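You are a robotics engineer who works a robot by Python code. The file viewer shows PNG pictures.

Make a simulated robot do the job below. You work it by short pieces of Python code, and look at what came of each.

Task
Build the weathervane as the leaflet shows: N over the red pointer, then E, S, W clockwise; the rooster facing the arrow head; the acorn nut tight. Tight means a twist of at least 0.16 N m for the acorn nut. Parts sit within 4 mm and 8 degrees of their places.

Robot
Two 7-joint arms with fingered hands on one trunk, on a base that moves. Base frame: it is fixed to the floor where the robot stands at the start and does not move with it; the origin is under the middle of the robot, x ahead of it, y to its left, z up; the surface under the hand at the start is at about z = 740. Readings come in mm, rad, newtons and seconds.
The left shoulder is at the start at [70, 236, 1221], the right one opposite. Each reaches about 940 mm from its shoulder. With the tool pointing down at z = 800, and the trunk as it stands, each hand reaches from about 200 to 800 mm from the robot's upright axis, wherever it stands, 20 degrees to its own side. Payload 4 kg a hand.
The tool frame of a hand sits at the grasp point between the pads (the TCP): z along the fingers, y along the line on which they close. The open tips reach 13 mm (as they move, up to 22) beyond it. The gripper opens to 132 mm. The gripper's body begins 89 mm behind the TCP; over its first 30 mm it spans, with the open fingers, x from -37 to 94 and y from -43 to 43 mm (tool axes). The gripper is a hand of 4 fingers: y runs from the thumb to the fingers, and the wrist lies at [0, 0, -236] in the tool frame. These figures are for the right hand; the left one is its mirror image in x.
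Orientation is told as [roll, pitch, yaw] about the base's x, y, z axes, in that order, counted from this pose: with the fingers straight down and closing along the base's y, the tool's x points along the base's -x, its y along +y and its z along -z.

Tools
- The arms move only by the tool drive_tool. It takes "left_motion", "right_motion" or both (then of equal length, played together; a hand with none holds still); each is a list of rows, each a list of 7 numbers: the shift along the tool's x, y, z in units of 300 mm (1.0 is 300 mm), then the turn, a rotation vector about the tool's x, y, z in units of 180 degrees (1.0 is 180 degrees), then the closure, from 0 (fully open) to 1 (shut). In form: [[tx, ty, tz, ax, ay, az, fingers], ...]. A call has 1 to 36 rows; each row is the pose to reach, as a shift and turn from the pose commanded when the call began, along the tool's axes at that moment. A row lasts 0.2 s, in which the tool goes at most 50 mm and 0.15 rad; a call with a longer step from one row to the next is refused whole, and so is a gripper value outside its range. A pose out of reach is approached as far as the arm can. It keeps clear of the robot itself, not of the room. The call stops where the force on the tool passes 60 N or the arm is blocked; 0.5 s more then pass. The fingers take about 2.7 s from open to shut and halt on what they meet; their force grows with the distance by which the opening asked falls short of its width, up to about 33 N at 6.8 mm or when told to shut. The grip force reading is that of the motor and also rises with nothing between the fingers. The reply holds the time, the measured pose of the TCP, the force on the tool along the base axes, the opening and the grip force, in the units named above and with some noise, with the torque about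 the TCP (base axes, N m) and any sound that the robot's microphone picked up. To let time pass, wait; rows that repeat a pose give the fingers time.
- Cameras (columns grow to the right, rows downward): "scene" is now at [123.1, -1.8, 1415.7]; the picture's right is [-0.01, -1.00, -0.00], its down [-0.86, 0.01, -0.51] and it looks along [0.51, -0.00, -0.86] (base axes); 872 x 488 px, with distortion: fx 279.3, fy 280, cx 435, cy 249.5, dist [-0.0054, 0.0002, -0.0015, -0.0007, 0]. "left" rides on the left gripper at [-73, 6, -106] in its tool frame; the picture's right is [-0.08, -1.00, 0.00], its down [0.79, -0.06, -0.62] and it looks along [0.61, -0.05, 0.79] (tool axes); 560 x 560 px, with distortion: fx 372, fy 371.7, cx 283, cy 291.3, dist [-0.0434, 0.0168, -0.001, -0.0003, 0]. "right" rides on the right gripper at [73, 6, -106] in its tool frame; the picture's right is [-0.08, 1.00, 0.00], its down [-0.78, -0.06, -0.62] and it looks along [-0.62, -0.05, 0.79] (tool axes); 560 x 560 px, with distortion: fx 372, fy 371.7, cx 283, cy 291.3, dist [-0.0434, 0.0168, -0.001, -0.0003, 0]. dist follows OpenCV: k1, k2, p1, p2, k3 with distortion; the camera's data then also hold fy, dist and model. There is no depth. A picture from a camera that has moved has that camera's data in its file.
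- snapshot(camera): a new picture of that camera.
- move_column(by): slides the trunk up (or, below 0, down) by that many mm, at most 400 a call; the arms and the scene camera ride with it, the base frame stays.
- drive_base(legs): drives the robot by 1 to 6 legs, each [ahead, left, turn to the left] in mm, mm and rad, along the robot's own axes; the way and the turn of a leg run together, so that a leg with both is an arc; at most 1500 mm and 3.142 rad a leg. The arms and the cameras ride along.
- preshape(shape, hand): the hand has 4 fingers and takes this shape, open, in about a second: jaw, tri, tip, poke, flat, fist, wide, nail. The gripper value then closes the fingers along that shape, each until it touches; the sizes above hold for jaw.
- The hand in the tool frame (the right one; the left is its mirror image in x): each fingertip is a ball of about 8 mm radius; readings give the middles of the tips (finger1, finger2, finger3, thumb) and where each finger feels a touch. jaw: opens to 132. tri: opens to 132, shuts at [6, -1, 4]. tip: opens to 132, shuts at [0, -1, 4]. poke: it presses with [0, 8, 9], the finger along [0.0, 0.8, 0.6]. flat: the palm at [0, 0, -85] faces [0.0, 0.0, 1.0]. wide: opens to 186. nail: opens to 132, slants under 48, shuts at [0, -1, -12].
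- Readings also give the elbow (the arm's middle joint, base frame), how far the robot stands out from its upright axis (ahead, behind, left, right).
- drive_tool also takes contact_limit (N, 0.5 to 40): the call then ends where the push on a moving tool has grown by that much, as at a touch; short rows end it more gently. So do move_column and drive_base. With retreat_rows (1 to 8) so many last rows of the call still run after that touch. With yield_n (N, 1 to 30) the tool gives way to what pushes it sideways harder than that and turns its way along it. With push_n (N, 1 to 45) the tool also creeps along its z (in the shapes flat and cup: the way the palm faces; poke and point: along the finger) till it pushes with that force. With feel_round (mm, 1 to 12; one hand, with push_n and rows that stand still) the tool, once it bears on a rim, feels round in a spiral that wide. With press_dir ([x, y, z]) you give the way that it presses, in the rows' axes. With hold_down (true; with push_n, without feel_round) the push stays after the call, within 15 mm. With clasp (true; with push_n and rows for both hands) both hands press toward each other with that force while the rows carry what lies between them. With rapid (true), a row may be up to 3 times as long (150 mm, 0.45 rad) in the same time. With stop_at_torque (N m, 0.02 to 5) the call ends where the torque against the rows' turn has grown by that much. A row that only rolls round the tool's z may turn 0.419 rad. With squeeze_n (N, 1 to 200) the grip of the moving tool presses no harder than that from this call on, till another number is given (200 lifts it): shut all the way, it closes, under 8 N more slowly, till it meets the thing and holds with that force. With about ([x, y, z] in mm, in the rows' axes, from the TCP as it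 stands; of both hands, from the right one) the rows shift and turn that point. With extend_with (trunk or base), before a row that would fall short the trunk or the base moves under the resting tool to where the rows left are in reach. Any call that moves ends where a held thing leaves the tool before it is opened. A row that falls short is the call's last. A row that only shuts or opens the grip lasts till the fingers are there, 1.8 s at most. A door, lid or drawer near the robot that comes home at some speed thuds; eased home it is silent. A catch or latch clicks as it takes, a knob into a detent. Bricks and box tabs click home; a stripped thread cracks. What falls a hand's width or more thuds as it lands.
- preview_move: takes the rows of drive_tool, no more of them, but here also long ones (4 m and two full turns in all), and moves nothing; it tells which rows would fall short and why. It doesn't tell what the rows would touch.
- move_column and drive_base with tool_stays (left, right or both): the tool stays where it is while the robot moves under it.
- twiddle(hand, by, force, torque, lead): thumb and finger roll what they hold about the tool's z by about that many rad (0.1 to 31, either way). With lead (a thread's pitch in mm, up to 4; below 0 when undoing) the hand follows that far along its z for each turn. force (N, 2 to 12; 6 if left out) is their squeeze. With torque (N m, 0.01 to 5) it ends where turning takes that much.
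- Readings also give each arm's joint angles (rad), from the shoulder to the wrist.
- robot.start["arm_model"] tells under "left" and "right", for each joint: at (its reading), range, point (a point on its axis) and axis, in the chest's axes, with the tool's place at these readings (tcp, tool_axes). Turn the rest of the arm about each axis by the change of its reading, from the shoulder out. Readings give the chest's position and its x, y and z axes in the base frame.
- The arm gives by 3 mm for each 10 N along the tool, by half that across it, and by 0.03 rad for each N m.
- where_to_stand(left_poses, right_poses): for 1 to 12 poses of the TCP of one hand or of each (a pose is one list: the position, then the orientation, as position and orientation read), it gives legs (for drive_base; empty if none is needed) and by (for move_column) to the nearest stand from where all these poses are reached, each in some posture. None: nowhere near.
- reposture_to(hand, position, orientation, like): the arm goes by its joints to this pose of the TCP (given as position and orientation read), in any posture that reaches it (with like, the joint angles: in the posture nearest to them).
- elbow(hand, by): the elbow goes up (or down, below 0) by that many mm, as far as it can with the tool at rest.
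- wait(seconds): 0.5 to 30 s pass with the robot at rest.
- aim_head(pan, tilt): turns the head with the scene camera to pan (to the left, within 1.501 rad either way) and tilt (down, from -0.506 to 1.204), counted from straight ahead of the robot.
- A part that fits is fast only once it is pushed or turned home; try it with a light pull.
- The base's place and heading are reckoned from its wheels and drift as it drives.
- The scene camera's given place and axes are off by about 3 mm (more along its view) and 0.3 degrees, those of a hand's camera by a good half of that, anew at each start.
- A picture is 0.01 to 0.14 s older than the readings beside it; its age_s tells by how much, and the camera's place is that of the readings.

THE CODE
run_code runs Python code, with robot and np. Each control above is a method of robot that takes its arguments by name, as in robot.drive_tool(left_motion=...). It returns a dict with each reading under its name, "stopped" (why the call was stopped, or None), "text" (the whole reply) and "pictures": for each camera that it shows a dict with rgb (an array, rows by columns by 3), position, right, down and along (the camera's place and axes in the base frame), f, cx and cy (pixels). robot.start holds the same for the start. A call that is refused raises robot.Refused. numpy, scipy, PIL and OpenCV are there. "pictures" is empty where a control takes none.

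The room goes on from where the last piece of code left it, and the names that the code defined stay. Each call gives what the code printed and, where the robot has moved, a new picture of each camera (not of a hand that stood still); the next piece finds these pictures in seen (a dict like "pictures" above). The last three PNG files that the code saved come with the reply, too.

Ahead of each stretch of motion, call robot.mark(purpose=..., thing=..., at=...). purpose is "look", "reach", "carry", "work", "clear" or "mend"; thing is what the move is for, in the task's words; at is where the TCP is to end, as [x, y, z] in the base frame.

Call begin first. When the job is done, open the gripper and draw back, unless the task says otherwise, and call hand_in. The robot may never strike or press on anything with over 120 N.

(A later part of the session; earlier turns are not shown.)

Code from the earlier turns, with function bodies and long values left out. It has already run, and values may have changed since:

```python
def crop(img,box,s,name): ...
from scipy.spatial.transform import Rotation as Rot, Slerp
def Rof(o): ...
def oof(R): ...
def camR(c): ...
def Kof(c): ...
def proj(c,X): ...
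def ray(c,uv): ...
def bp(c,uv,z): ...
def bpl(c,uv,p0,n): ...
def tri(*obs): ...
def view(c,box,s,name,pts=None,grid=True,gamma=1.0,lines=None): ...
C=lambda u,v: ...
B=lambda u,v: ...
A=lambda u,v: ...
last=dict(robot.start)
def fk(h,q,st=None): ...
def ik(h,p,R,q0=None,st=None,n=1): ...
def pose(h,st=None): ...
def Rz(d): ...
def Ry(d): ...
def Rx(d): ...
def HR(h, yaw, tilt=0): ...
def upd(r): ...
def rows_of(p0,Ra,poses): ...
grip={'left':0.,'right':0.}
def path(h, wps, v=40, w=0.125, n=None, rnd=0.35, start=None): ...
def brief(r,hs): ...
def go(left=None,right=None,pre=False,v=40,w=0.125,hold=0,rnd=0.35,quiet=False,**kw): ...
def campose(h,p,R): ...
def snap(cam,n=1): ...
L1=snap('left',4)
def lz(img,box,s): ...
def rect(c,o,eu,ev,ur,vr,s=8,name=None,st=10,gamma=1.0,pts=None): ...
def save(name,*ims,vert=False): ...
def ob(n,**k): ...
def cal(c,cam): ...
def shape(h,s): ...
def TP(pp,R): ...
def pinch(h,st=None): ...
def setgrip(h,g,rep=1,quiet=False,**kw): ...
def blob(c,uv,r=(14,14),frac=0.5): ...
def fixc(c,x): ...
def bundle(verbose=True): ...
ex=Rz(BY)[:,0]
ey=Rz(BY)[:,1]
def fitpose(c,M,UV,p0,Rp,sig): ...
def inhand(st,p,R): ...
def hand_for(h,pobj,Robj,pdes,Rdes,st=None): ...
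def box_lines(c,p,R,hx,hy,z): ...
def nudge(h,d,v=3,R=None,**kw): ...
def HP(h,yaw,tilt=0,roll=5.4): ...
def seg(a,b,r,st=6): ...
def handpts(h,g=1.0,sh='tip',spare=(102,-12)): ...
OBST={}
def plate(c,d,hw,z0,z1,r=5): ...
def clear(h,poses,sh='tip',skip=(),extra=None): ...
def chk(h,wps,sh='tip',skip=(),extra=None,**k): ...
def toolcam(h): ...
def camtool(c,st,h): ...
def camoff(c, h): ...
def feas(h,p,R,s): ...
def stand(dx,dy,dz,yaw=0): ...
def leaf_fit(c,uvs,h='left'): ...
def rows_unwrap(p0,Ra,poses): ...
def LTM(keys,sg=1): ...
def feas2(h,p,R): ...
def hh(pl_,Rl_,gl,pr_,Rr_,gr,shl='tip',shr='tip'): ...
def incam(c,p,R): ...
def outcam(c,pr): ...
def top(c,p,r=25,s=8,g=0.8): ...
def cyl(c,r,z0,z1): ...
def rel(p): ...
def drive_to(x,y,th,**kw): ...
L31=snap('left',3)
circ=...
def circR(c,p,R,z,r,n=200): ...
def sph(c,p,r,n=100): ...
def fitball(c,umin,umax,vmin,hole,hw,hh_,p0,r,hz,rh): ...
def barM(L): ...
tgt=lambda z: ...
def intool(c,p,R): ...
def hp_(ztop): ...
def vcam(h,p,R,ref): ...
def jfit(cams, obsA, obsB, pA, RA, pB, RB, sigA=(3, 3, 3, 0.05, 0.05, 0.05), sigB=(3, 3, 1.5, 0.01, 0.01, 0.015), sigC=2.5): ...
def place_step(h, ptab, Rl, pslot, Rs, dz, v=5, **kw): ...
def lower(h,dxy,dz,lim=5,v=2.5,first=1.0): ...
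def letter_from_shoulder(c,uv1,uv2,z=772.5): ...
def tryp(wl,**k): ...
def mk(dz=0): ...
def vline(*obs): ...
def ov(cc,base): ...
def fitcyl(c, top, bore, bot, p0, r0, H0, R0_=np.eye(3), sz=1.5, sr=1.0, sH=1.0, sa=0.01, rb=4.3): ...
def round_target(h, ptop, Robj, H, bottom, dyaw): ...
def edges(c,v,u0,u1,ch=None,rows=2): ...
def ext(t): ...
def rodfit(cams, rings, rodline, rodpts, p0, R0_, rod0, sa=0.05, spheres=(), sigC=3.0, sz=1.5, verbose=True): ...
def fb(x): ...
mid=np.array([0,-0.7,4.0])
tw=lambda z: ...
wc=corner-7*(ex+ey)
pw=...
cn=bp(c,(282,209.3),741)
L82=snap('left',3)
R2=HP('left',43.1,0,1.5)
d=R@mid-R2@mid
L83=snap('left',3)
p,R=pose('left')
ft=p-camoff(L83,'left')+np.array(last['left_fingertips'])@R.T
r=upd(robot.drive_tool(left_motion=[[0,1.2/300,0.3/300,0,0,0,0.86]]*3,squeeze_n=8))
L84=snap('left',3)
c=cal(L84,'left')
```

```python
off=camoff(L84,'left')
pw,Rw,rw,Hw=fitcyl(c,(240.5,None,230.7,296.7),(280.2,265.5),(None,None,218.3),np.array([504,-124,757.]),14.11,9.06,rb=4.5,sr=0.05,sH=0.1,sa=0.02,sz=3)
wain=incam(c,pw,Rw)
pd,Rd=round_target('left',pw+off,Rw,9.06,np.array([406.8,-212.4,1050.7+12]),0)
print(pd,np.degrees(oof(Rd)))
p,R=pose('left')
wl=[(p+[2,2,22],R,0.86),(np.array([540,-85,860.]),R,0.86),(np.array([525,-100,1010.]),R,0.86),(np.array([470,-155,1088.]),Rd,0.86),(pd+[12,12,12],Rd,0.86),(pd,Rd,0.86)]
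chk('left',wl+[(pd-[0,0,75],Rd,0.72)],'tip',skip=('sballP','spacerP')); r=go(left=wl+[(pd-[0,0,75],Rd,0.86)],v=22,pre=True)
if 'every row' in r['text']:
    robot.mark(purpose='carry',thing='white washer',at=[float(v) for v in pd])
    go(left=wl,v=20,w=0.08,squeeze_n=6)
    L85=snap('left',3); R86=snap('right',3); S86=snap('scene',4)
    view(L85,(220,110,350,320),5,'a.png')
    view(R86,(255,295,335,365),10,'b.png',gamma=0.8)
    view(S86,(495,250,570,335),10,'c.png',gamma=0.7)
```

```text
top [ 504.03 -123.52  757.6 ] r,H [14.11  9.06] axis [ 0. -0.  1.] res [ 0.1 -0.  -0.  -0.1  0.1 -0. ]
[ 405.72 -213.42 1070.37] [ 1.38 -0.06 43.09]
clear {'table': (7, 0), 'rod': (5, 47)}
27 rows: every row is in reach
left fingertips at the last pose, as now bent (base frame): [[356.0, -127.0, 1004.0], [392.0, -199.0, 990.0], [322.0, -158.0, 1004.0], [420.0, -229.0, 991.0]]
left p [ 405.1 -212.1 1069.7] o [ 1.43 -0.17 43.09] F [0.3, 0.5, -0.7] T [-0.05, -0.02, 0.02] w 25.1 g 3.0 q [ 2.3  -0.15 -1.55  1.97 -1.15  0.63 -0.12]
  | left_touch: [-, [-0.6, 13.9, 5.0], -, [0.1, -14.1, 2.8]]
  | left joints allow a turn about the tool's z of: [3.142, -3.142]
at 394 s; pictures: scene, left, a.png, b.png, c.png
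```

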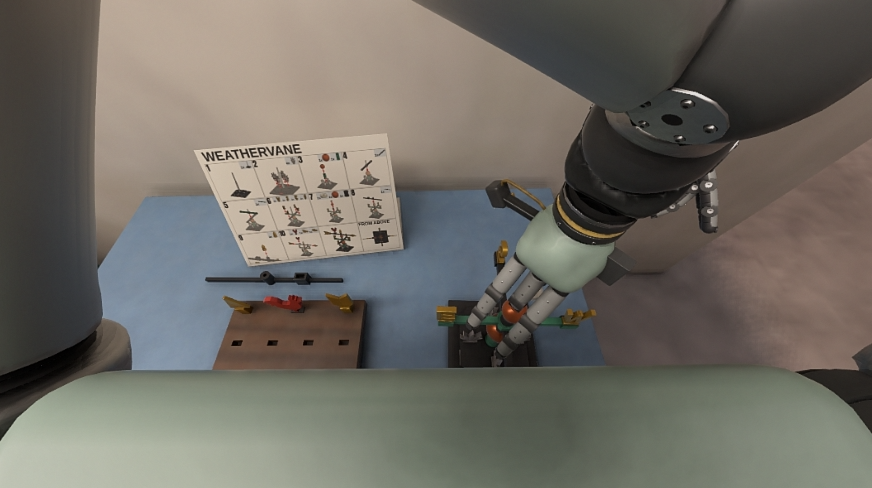

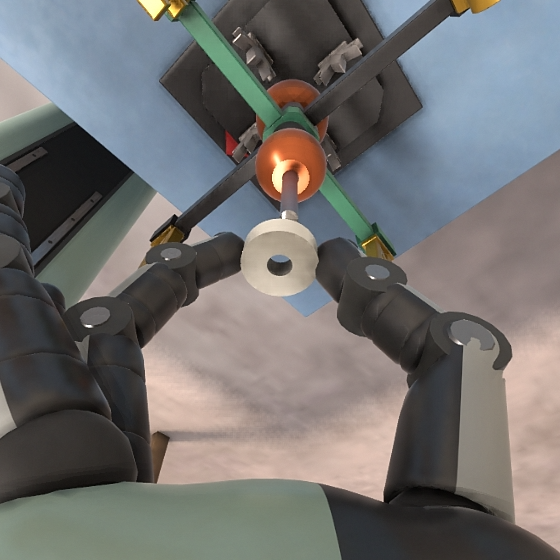

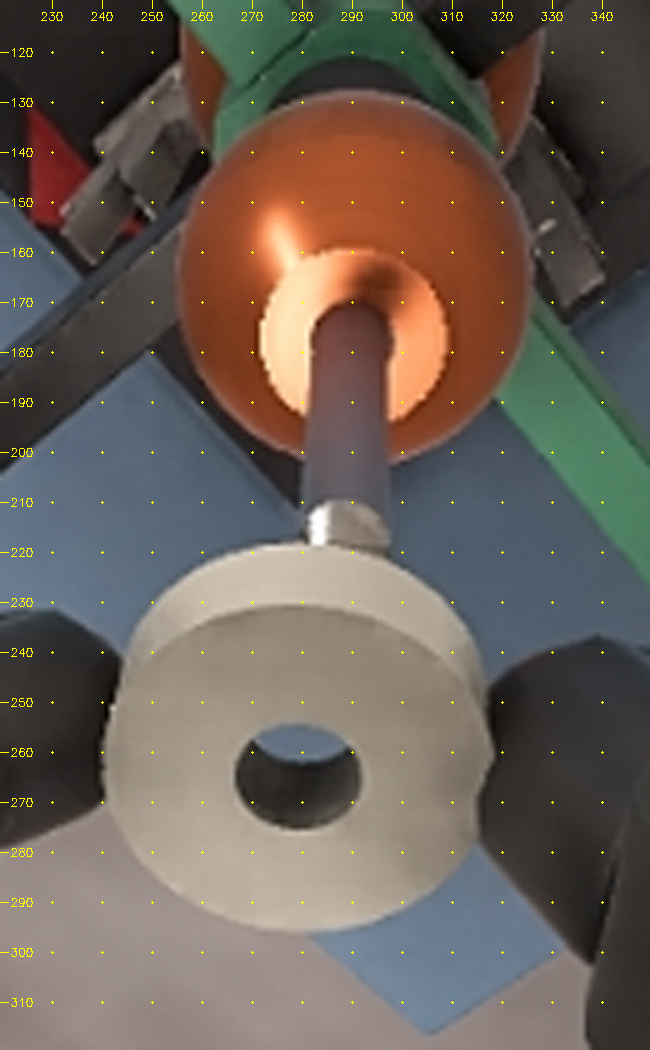

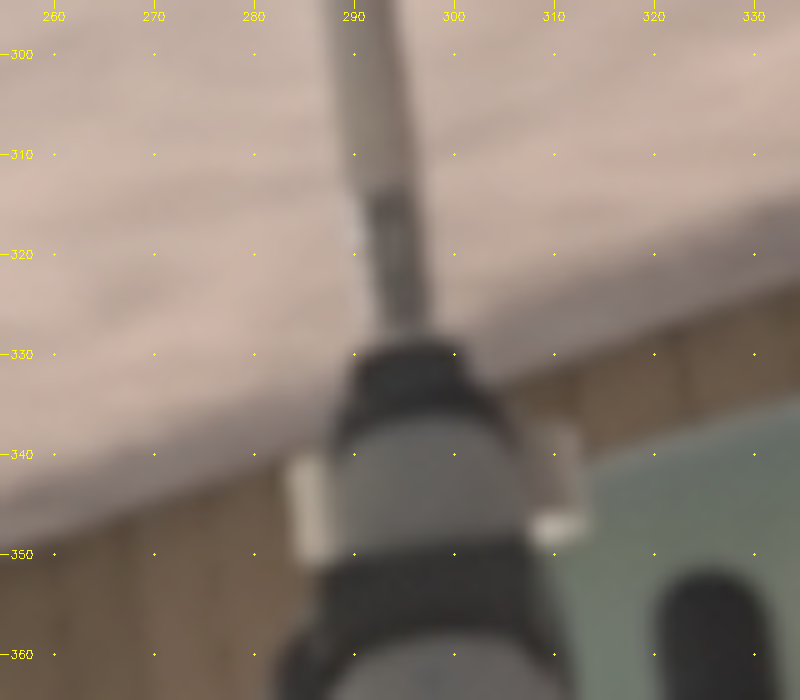

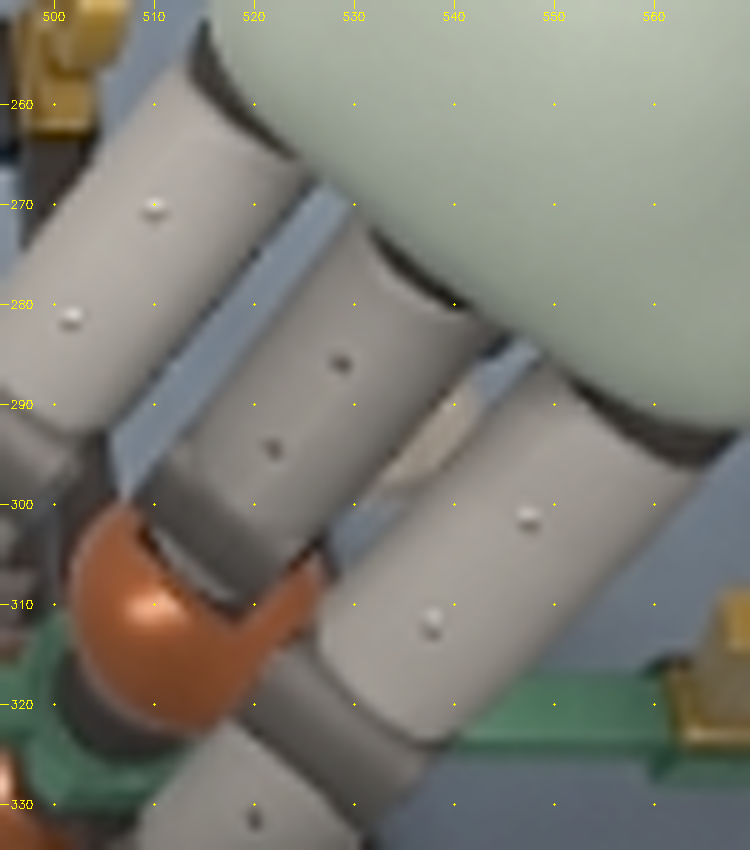

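```python
c=cal(L85,'left'); cr=cal(R86,'right'); rl=[(0,289.6,185),(0,288.9,205)]
for v,u in((280,288),(295,290),(308,292)): e=edges(R86,v,u-9,u+9); print(v,e,e.mean(),np.ptp(e)); rl.append((1,e.mean(),v))
q=outcam(c,wain); R0s=Rot.align_vectors([q[1][:,2]],[[0,0,1.]])[0].as_matrix()
rings=[(0,0,14.11,dict(u0=240,v0=230.3,v1=296)),(0,0,4.5,dict(uc=279.3,vc=264.7)),(0,-9.06,14.11,dict(v0=218)),(1,-4.5,14.11,dict(uc=298.2,vc=343.7))]
pt,Rt,rod=rodfit([c,cr],rings,rl,[(0,-62.3,(290.3,177.3)),(1,0,(295.1,328.5))],q[0],R0s,np.array([406.8,-212.4,1050.7]),sa=0.02,sigC=4,sz=2)
pb=pt-9.06*Rt[:,2]; print('bottom - rodtop',pb-rod)
```

```text
280 [284.87 292.19] 288.5291830685401 7.322522445060429
295 [287.03 294.18] 290.6066454331089 7.145755709400987
308 [288.62 296.16] 292.3880205605841 7.543722141327578
res [-0.0, -0.1, -0.1, 0.0, 0.2, -0.2, 0.5, 0.2, 0.1, 0.2, -0.1, -0.1, -0.1, -0.4, 0.2, -0.1, -0.2]
part [ 404.45 -211.59 1072.19] axis [-0.1 -0. ] rod [ 407.31 -212.78 1052.3 ] shift [array([-0.51,  1.32, -0.53])]
sd [0.21 0.19]
bottom - rodtop [-2.85  1.2  10.84]
at 394 s; pictures: none, as the robot has not moved
```

```python
nudge('left',-(pb-rod)+[0,0,3.0],v=3.5)
L86=snap('left',3); R87=snap('right',3)
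a_=view(L86,(235,150,330,305),6,None); b_=view(R87,(272,300,322,355),14,None,gamma=0.8); save('a.png',a_,b_)
```

```text
left p [ 406.8 -214.4 1062.2] o [ 1.43 -0.06 43.09] F [-0.6, -0.3, -0.4] T [0.01, -0.03, 0.01] w 25.1 g 3.2 q [ 2.29 -0.16 -1.57  1.97 -1.15  0.61 -0.13]
  | left_touch: [-, [-0.8, 13.0, 5.2], -, [-0.1, -14.8, 3.1]]
  | left joints allow a turn about the tool's z of: [3.142, -3.142]
at 395 s; pictures: scene, left, a.png
```

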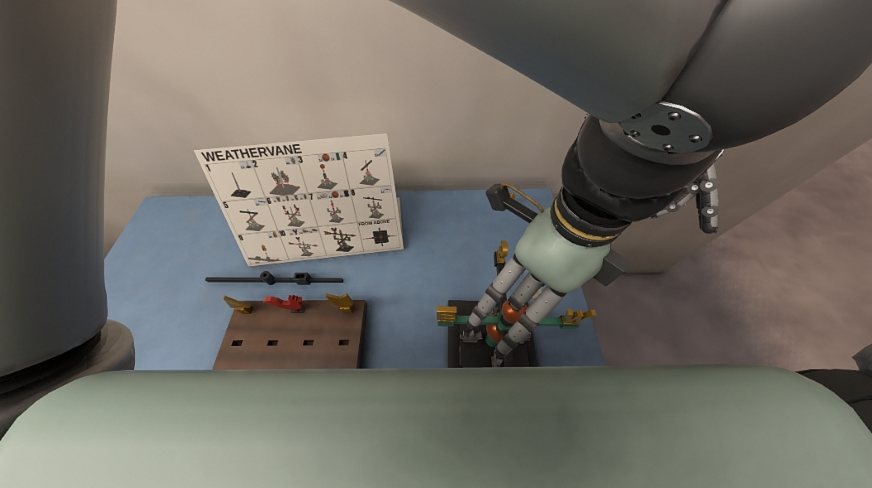

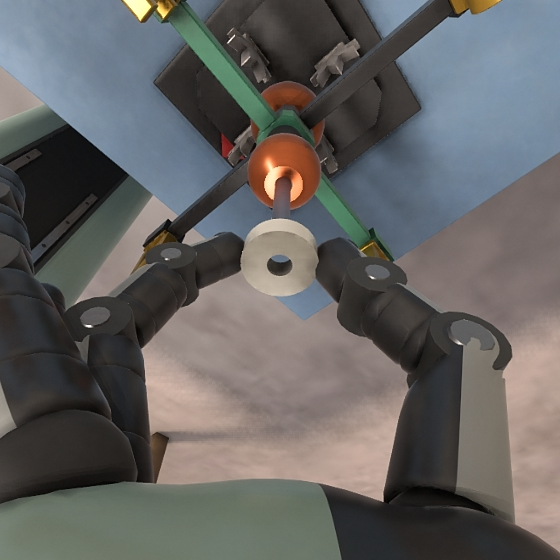

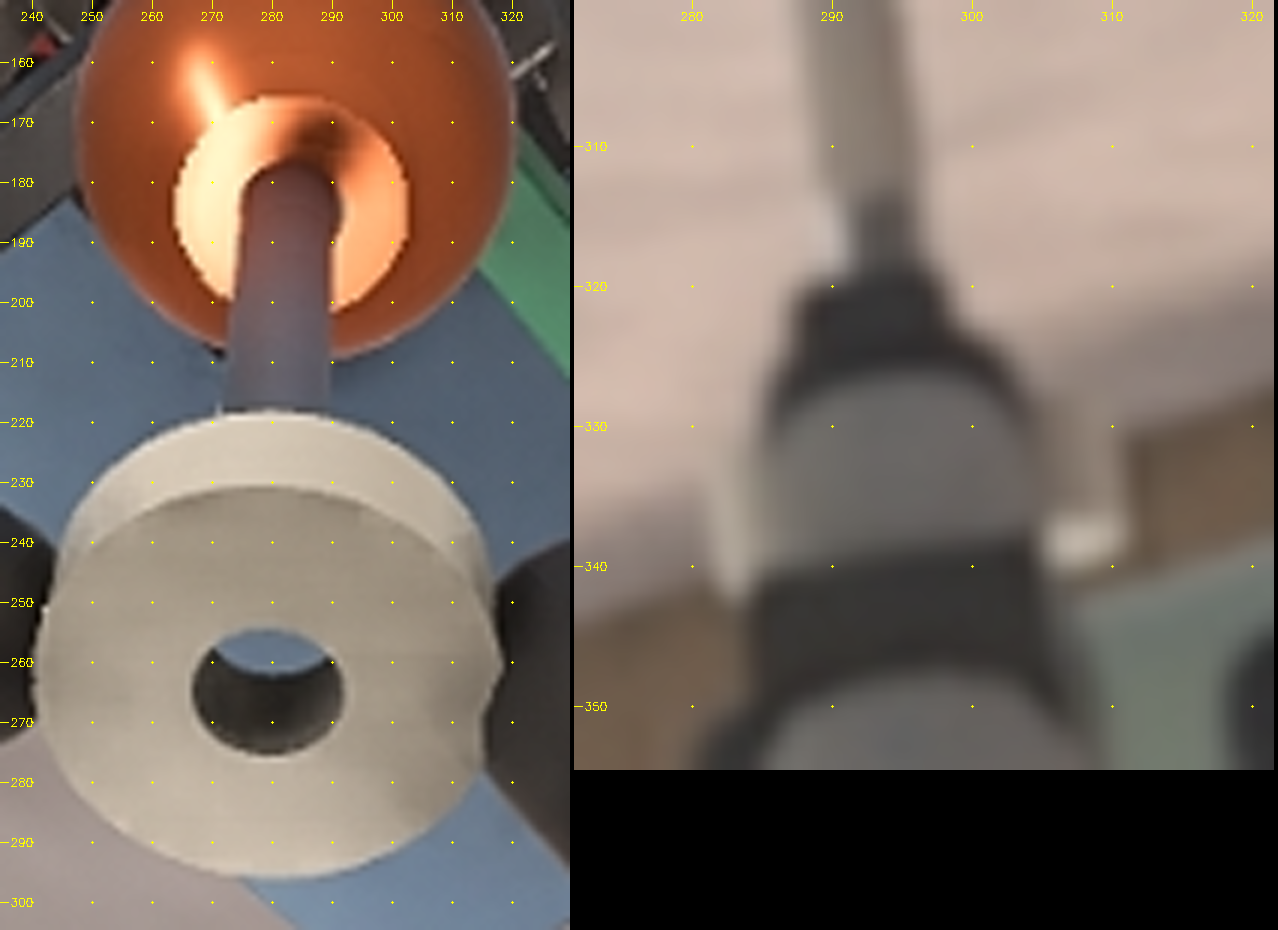

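```python
c=cal(L86,'left'); cr=cal(R87,'right'); rl=[(0,282.3,190),(0,280.9,213)]+rl[2:]
rings[-1]=(1,-4.5,14.11,dict(uc=296.1,vc=334.8))
q=outcam(c,wain)
pt,Rt,rod=rodfit([c,cr],rings,rl,[(0,-62.3,(283.1,184)),(1,0,(295.1,328.5))],q[0],R0s,np.array([406.8,-212.4,1050.7]),sa=0.02,sigC=4,sz=2)
pb=pt-9.06*Rt[:,2]; d=-(pb-rod); print('bottom - rodtop',-d)
if np.linalg.norm(d[:2])<1.3:
    p,R=pose('left'); d[2]=0
    go(left=[(p+d-[0,0,1],R,0.86),(p+d-[0,0,18],R,0.86)],v=2.5,rnd=0.2,contact_limit=1.8)
    L87=snap('left',3); view(L87,(225,150,340,320),5,'a.png')
```

```text
res [-0.0, -0.1, -0.1, 0.0, 0.2, -0.2, 0.4, 0.1, 0.1, 0.1, -0.1, -0.1, -0.1, -0.3, 0.2, -0.1, -0.2]
part [ 408.47 -214.02 1063.06] axis [0. 0.] rod [ 408.48 -213.16 1051.72] shift [array([-0.63,  0.22,  0.39])]
sd [0.21 0.19]
bottom - rodtop [-0.01 -0.86  2.28]
left p [ 408.4 -213.9 1043.6] o [ 1.43 -0.17 43.09] F [1.2, -0.1, -0.1] T [-0.01, 0.01, 0.02] w 25.1 g 3.0 q [ 2.26 -0.17 -1.59  1.98 -1.13  0.57 -0.12]
  | left_touch: [-, [-0.1, 12.5, 5.2], -, [0.7, -13.7, 3.1]]
  | left joints allow a turn about the tool's z of: [3.142, -3.142]
at 398 s; pictures: scene, left, a.png
```

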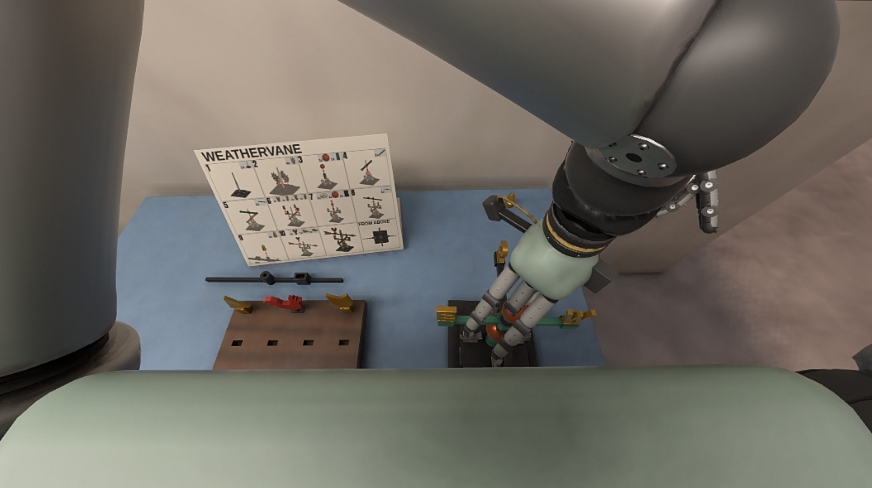

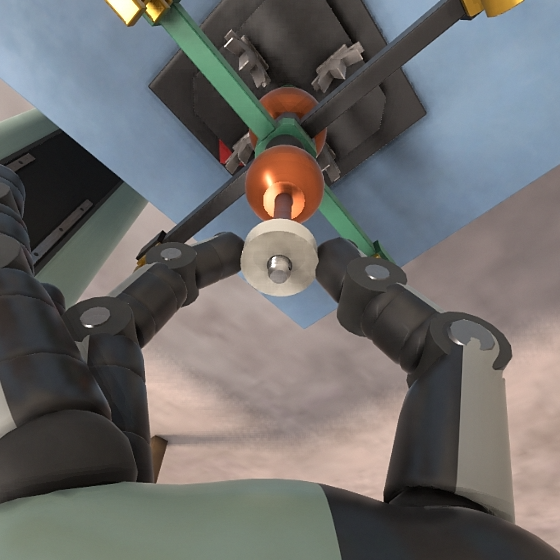

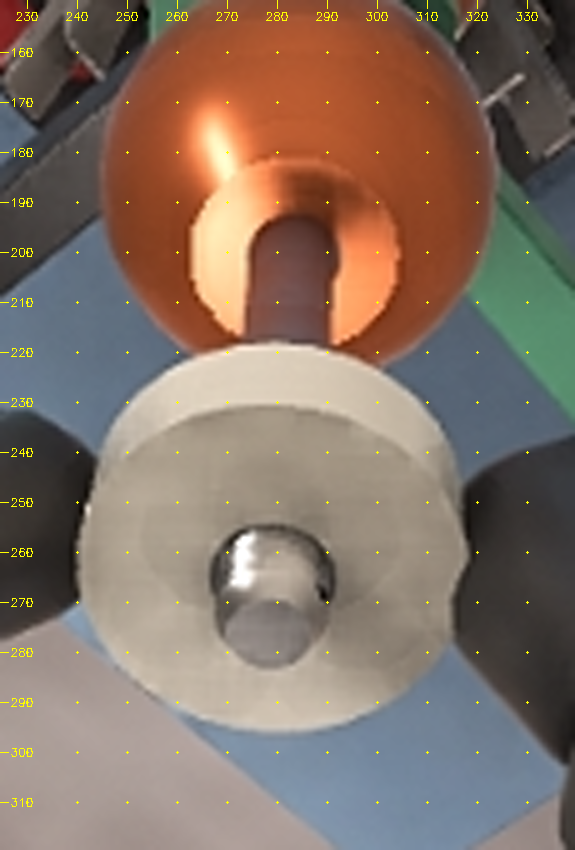

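```python
p,R=pose('left')
go(left=[(p-[0,0,49],R,0.86)],v=6,contact_limit=2.5)
L88=snap('left',3); R88=snap('right',3)
a_=view(L88,(215,180,345,360),4,None); b_=view(R88,(250,215,330,340),6,None,gamma=0.8); save('a.png',a_,b_)
```

```text
left p [ 407.8 -213.8  996.6] o [ 1.43 -0.06 43.09] F [-0.1, 0.7, 0.1] T [0.0, 0.0, 0.0] w 25.0 g 3.8 q [ 2.19 -0.22 -1.68  2.   -1.08  0.46 -0.09]
STOPPED stopped in row 10 (left hand): the force on the tool changed by as much as was asked; the commanded pose now lies on the row's line, as far along as the tool got
  | left_touch: [-, [-0.2, 13.2, 5.5], -, [0.4, -12.7, 2.2]]
  | left joints allow a turn about the tool's z of: [2.269, -3.142]
  | stopped in row 10 (left hand): the force on the tool changed by as much as was asked; the commanded pose now lies on the row's line, as far along as the tool got
at 401 s; pictures: scene, left, a.png
```

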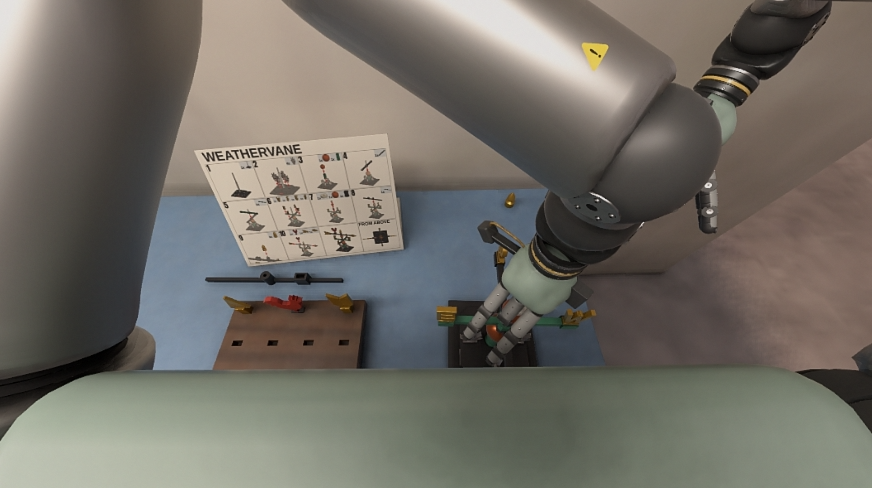

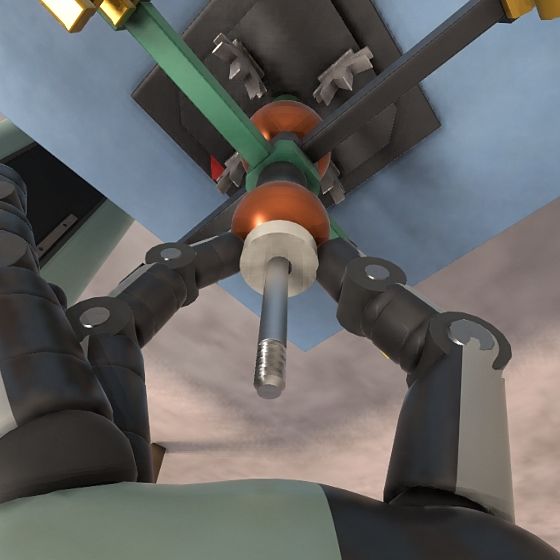

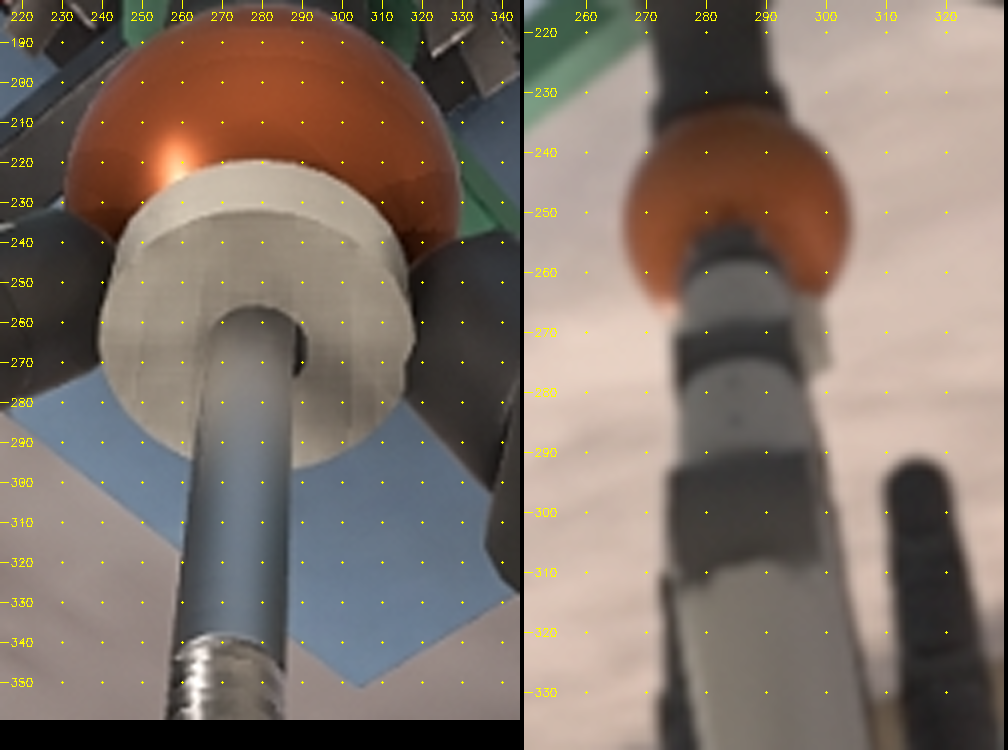

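```python
OBST['washerP']=np.array([[408.2,-212.3,990,14]])
robot.mark(purpose='clear',thing='white washer',at=[415,-200,1075])
setgrip('left',0.70,1,quiet=True,squeeze_n=24)
p,R=pose('left')
w1=[(p+[0,0,74],R,0.70),(np.array([470,-90,1075.]),HP('left',85,0,2),0.5),(np.array([530,130,985.]),HP('left',170,0,3),0.2)]
RA=HP('left',268.5,0,3)
w2=[(np.array([562,290,915.]),HP('left',245,0,3),0.45),(np.array([571,344,825.]),RA,0.6)]
chk('left',w1,'tip',skip=('washerP','sballP')); r=go(left=w1,pre=True)
print(clear('left',path('left',w2+[(np.array([571,344,763.]),RA,0.65)],10,0.04,start=(w1[-1][0],w1[-1][1])),'jaw'),feas('left',[571,344,763.],RA,last))
if 'every row' in r['text']:
    robot.mark(purpose='reach',thing='arrow shaft',at=[571,344,825])
    go(left=w1,v=40,w=0.13)
    shape('left','jaw')
    r=go(left=w2,pre=True,v=38,w=0.13)
    if 'every row' in r['text']:
        go(left=w2,v=38,w=0.13)
        L90=snap('left',3); c=cal(L90,'left')
        view(L90,(215,0,365,420),3,'a.png',gamma=0.6,lines=[circ(c,[571,344.5,778],12)])
```

```text
clear {'rod': (14, 6)}
22 rows: every row is in reach
left fingertips at the last pose, as now bent (base frame): [[490.0, 37.0, 1000.0], [525.0, 104.0, 981.0], [535.0, 27.0, 1002.0], [535.0, 159.0, 980.0]]
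{'table': (7, 50), 'head': (13, 43)} 0.33(j5)
left p [529.6 131.9 983.3] o [  3.38   0.23 170.17] F [-0.5, 0.2, 0.6] T [-0.01, -0.01, 0.0] w 104.5 g 0.1 q [ 2.18  0.91 -2.02  2.36 -1.29  0.31  1.25]
  | left joints allow a turn about the tool's z of: [4.189, -1.745]
[[-22.6, 75.8, 5.4], [0.3, 73.5, 5.7], [23.4, 75.1, 4.4], [0.3, -75.3, 3.7]] 131.9
15 rows: every row is in reach
left fingertips at the last pose, as now bent (base frame): [[645.0, 318.0, 826.0], [645.0, 341.0, 825.0], [646.0, 364.0, 826.0], [496.0, 345.0, 819.0]]
left p [571.7 343.1 827.3] o [  2.98   0.06 -91.33] F [0.3, -0.5, 0.2] T [0.0, 0.02, 0.01] w 53.2 g 0.0 q [ 1.85  1.31 -2.18  1.97 -1.18 -0.1   2.16]
  | left joints allow a turn about the tool's z of: [5.061, -0.873]
at 412 s; pictures: scene, left, a.png
```

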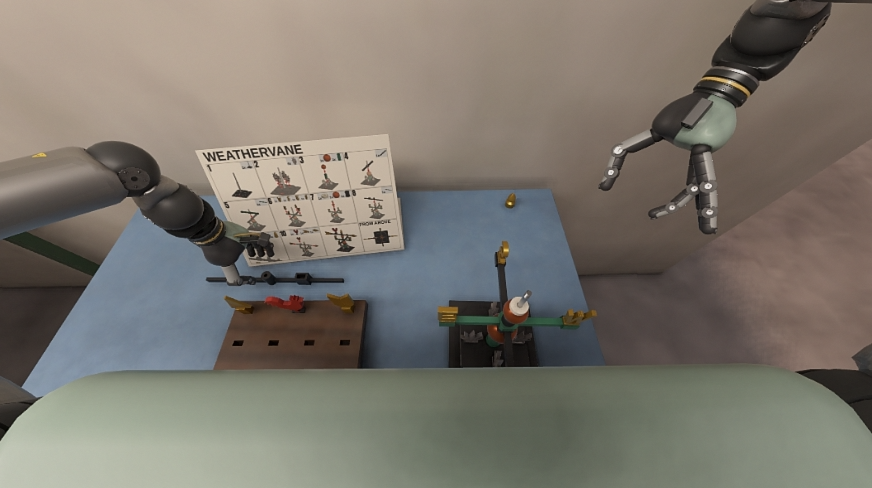

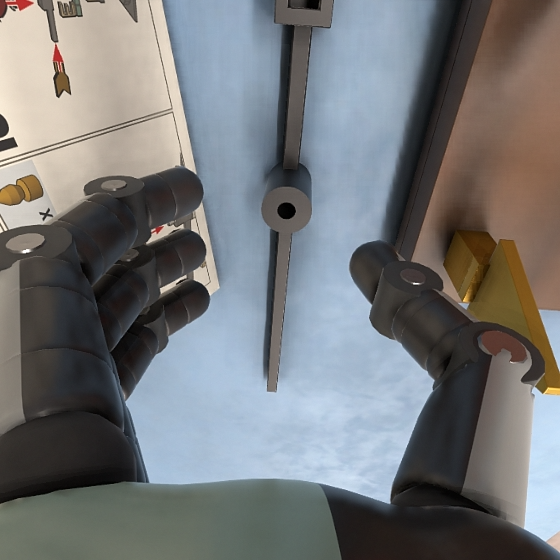

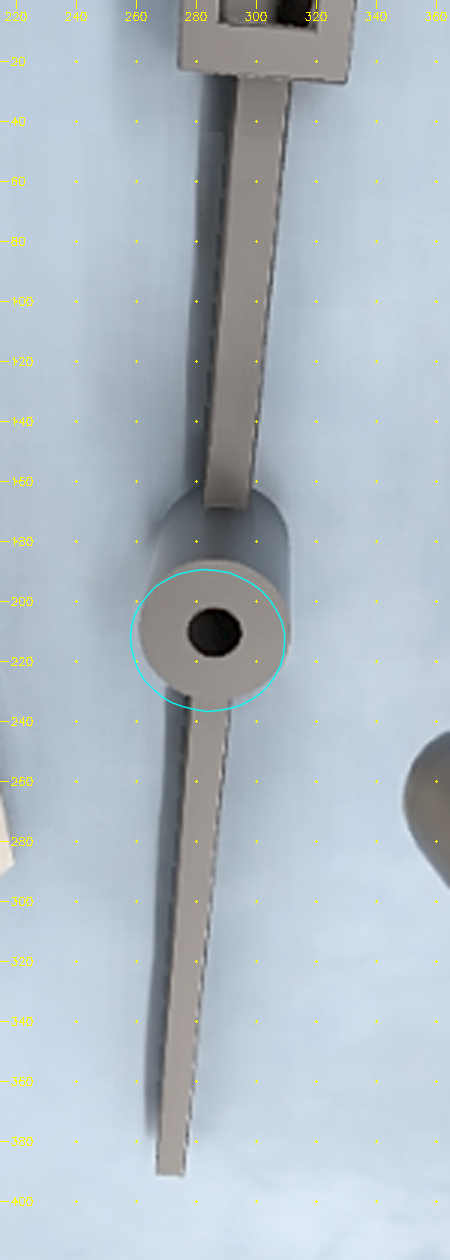

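```python
off=camoff(L90,'left'); print(off)
ph,Rh,rh,Hh=fitcyl(c,(260.7,311.5,186.5,233),(286.2,210.5),(None,None,None),np.array([571,344,778.]),12,38,rb=4.4,sr=0.3,sz=1.0)
X=bpl(c,(290.3,168.5),ph-[0,12,0],[0,1,0]); print('shaft top at hub',X); zt=X[2]
print([bp(c,uv,zt) for uv in [(266.5,391),(276,391.5),(282.7,168.5),(298,169),(293.3,30),(311.5,31)]])
print([bp(c,uv,ph[2]) for uv in [(273.7,23),(331.3,27),(288,7.5),(320,9.5)]])
a_=rect(cal(L1,'left'),[563.7,0,0],[0.025,-1,0]/np.hypot(.025,1),[0,0,1],(-400,-140),(730,800),s=4,gamma=0.7,name='a.png')
```

```text
[1.89 0.7  2.2 ]
top [569.98 342.83 777.81] r,H [11.77 38.  ] axis [-0.  0.  1.] res [ 0.1  0.  -0.1  0.1 -0.1  0. ]
shaft top at hub [569.68 330.83 755.5 ]
[array([576.22, 507.97, 755.5 ]), array([568.75, 507.64, 755.5 ]), array([573.42, 331.12, 755.5 ]), array([565.88, 330.79, 755.5 ]), array([572.33, 274.02, 755.5 ]), array([564.99, 273.91, 755.5 ])]
[array([578.73, 271.43, 777.81]), array([558.46, 271.37, 777.81]), array([573.99, 266.73, 777.81]), array([562.97, 266.64, 777.81])]
at 412 s; pictures: a.png
```

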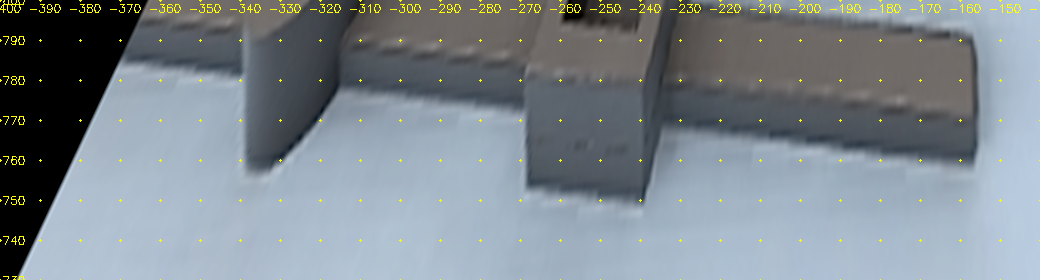

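```python
view(L1,(260,50,560,130),4.5,'a.png',gamma=0.6)
view(L31,(400,0,560,220),5,'b.png',gamma=0.6)
```

```text
at 412 s; pictures: a.png, b.png
```

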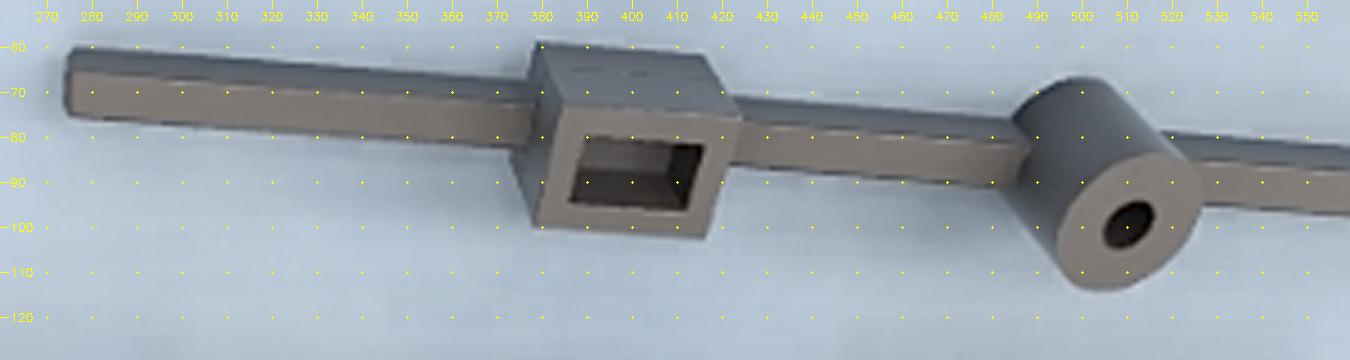

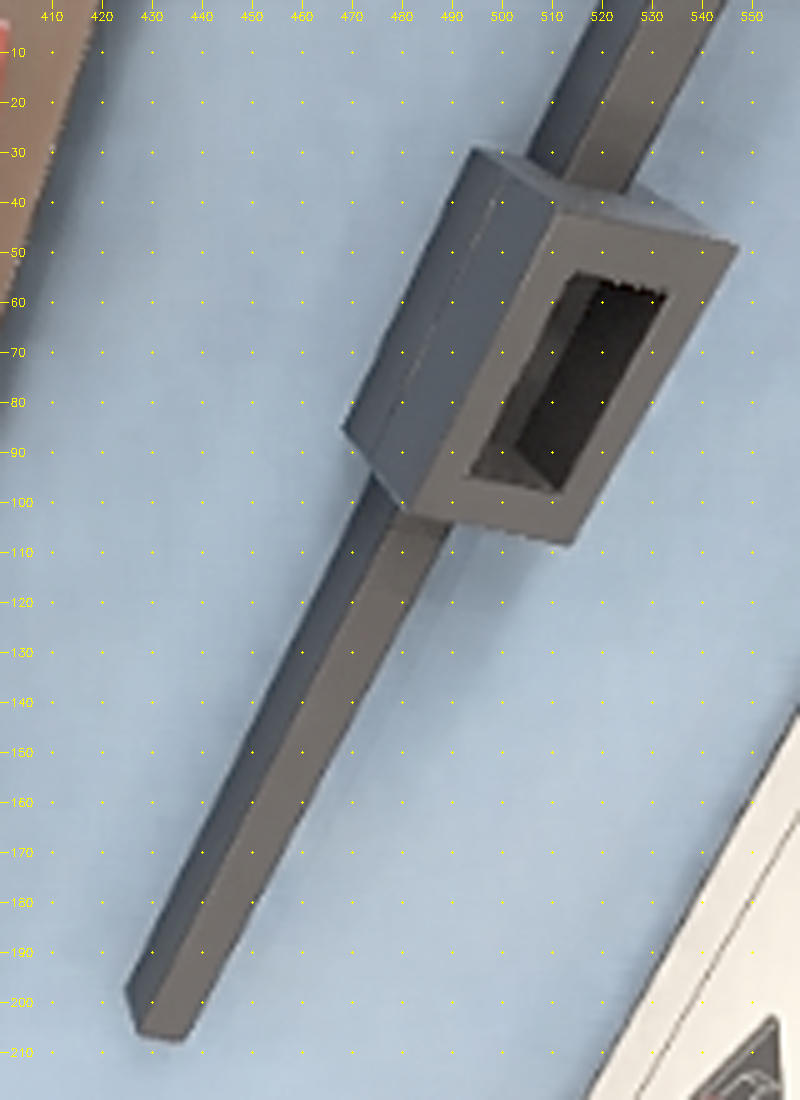

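```python
c1=cal(L1,'left'); c31=cal(L31,'left')
for nm,a_,b_ in [('blk top near +Y',(424.5,75.7),(511,42)),('blk top near -Y',(384.5,72.5),(480.5,101.5)),('blk top far +Y',(416.5,102.5),(547.5,48.7)),('blk top far -Y',(378,100),(513.5,108.5)),
   ('blk bot +Y',(416,62),(494,28.7)),('blk bot -Y',(379,59),(468,85)),('end top near',(274.5,65.5),(427,206.5)),('end top far',(274.3,75),(436.5,208)),('end bot',(275.5,60),(424.5,197))]:
    print(nm,tri((c1,a_),(c31,b_)))
print('hub top',tri((c1,(510.3,99.3)),(c,(286.2,210.5))), 'shaft at hub',tri((c1,(488,81)),(c,(298,169))))
print('blk',tri((c1,(424.5,75.7)),(c,(331.3,27))))
```

```text
blk top near +Y (array([561.47, 273.16, 769.17]), [0.1, 0.1])
blk top near -Y (array([561.01, 241.57, 768.53]), [0.2, 0.3])
blk top far +Y (array([582.28, 273.31, 768.82]), [0.2, 0.2])
blk top far -Y (array([582.05, 241.27, 768.6 ]), [0.1, 0.1])
blk bot +Y (array([562.04, 273.56, 736.98]), [0.1, 0.2])
blk bot -Y (array([561.13, 241.81, 738.16]), [0.2, 0.3])
end top near (array([566.45, 155.31, 750.7 ]), [0.2, 0.2])
end top far (array([574.08, 155.34, 750.45]), [0.2, 0.2])
end bot (array([566.73, 155.62, 736.91]), [0.2, 0.2])
hub top (array([569.8 , 340.8 , 782.32]), [0.3, 0.5]) shaft at hub (array([565.92, 329.76, 758.31]), [0.1, 0.1])
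blk (array([558.68, 271.04, 776.49]), [0.7, 1.5])
at 412 s; pictures: none, as the robot has not moved
```

```python
yawA=np.degrees(np.arctan2(507.8-274,572.5-568.65)); print(yawA)
RA=HP('left',yawA+180,0,2.5); midj=np.array([0,-0.9,4.8])
ta=lambda z: np.r_[(ph+off-RA@midj)[:2],z]
robot.mark(purpose='reach',thing='arrow shaft',at=[float(v) for v in ta(755)])
go(left=[(ta(795),RA,0.66),(ta(762),RA,0.70)],v=20)
L91=snap('left',3); c=cal(L91,'left'); p,R=pose('left'); ft=p-camoff(L91,'left')+np.array(last['left_fingertips'])@R.T; print(ft)
view(L91,(170,140,400,420),3.5,'a.png',gamma=0.6,lines=[circ(c,ph,11.8)])
```

```text
89.05659189147268
left p [572.1 342.3 760.8] o [  2.41   0.   -91.33] F [1.0, 0.6, 0.3] T [-0.01, 0.01, -0.03] w 40.9 g 0.1 q [ 1.65  1.25 -2.16  1.87 -1.03 -0.14  2.12]
  | left joints allow a turn about the tool's z of: [5.061, -0.873]
[[599.47 317.28 758.11]
 [600.42 340.76 757.93]
 [600.35 363.57 758.  ]
 [543.91 342.17 757.55]]
at 414 s; pictures: scene, left, a.png
```

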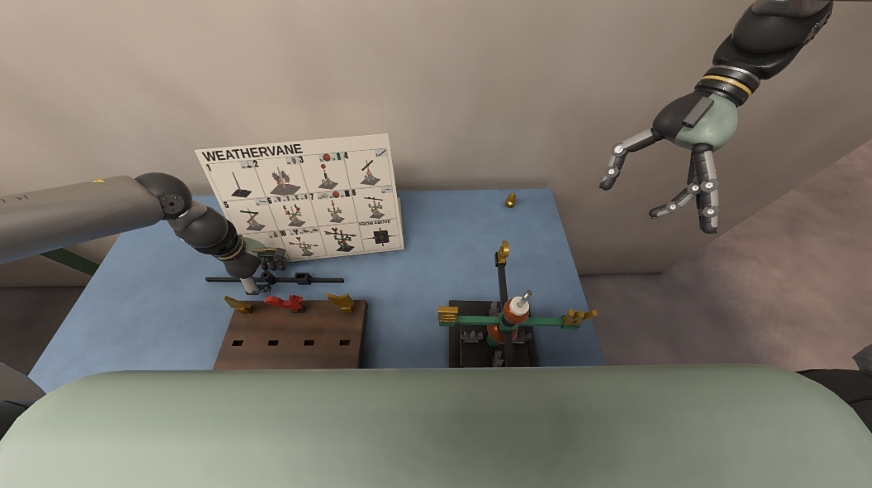

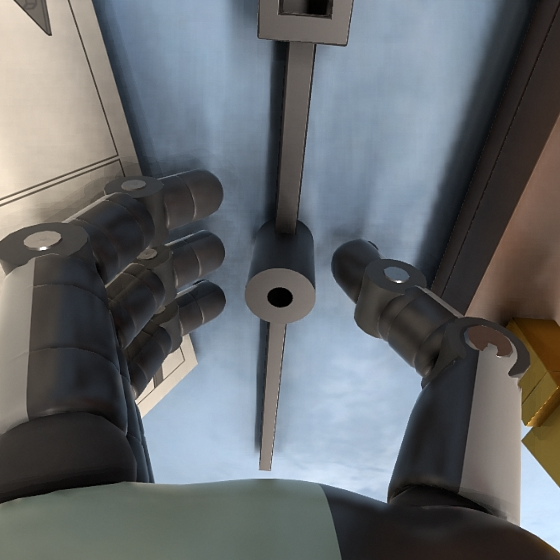

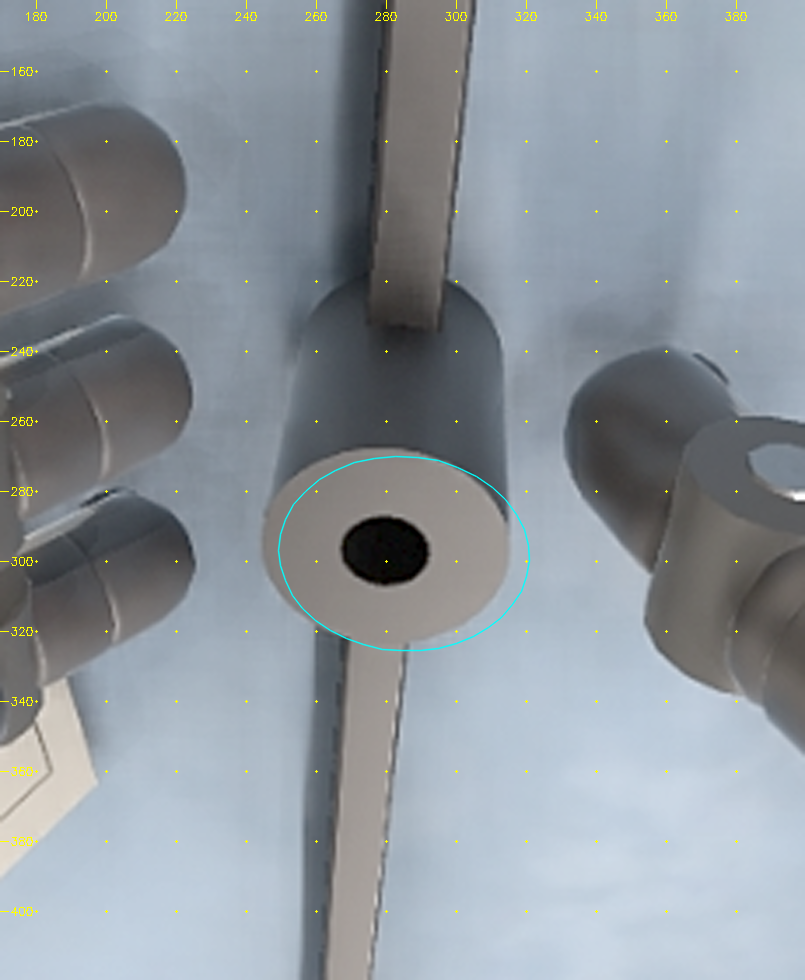

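```python
import inspect
print({k:(v if not hasattr(v,'shape') else v.shape) for k,v in OBST.items()} if isinstance(OBST,dict) else OBST)
print(pose('left'),last['left_fingertips'],last['left_joint angles'],last['left_width'])
S=cal(snap('scene',2),'scene'); Lc=cal(snap('left',2),'left')
view(S,(150,0,722,488),2,'s.png',grid=False); view(Lc,(0,0,560,560),1.6,'l.png',grid=False)
```

```text
{'rod': (49, 4), 'tail': (128, 4), 'rooster': (210, 4), 'head': (105, 4), 'leafL': (80, 4), 'leafN': (80, 4), 'leafF': (80, 4), 'leafR': (80, 4), 'tube': (9, 4), 'nut': (7, 4), 'leaflet': (450, 4), 'ball': (1, 4), 'barB': (60, 4), 'barG': (49, 4), 'Np': (63, 4), 'Sp': (63, 4), 'Wp': (90, 4), 'Ep': (63, 4), 'spacerP': (2, 4), 'sballP': (1, 4), 'washerP': (1, 4)}
(array([572.1, 342.3, 760.8]), array([[ 0.02,  1.  ,  0.04],
       [ 1.  , -0.02, -0.  ],
       [-0.  ,  0.04, -1.  ]])) [[-23.3, 27.7, 4.6], [0.2, 28.1, 4.8], [23.0, 27.5, 4.7], [0.3, -28.4, 2.8]] [1.651, 1.248, -2.159, 1.868, -1.031, -0.145, 2.124] 40.9
at 414 s; pictures: s.png, l.png
```

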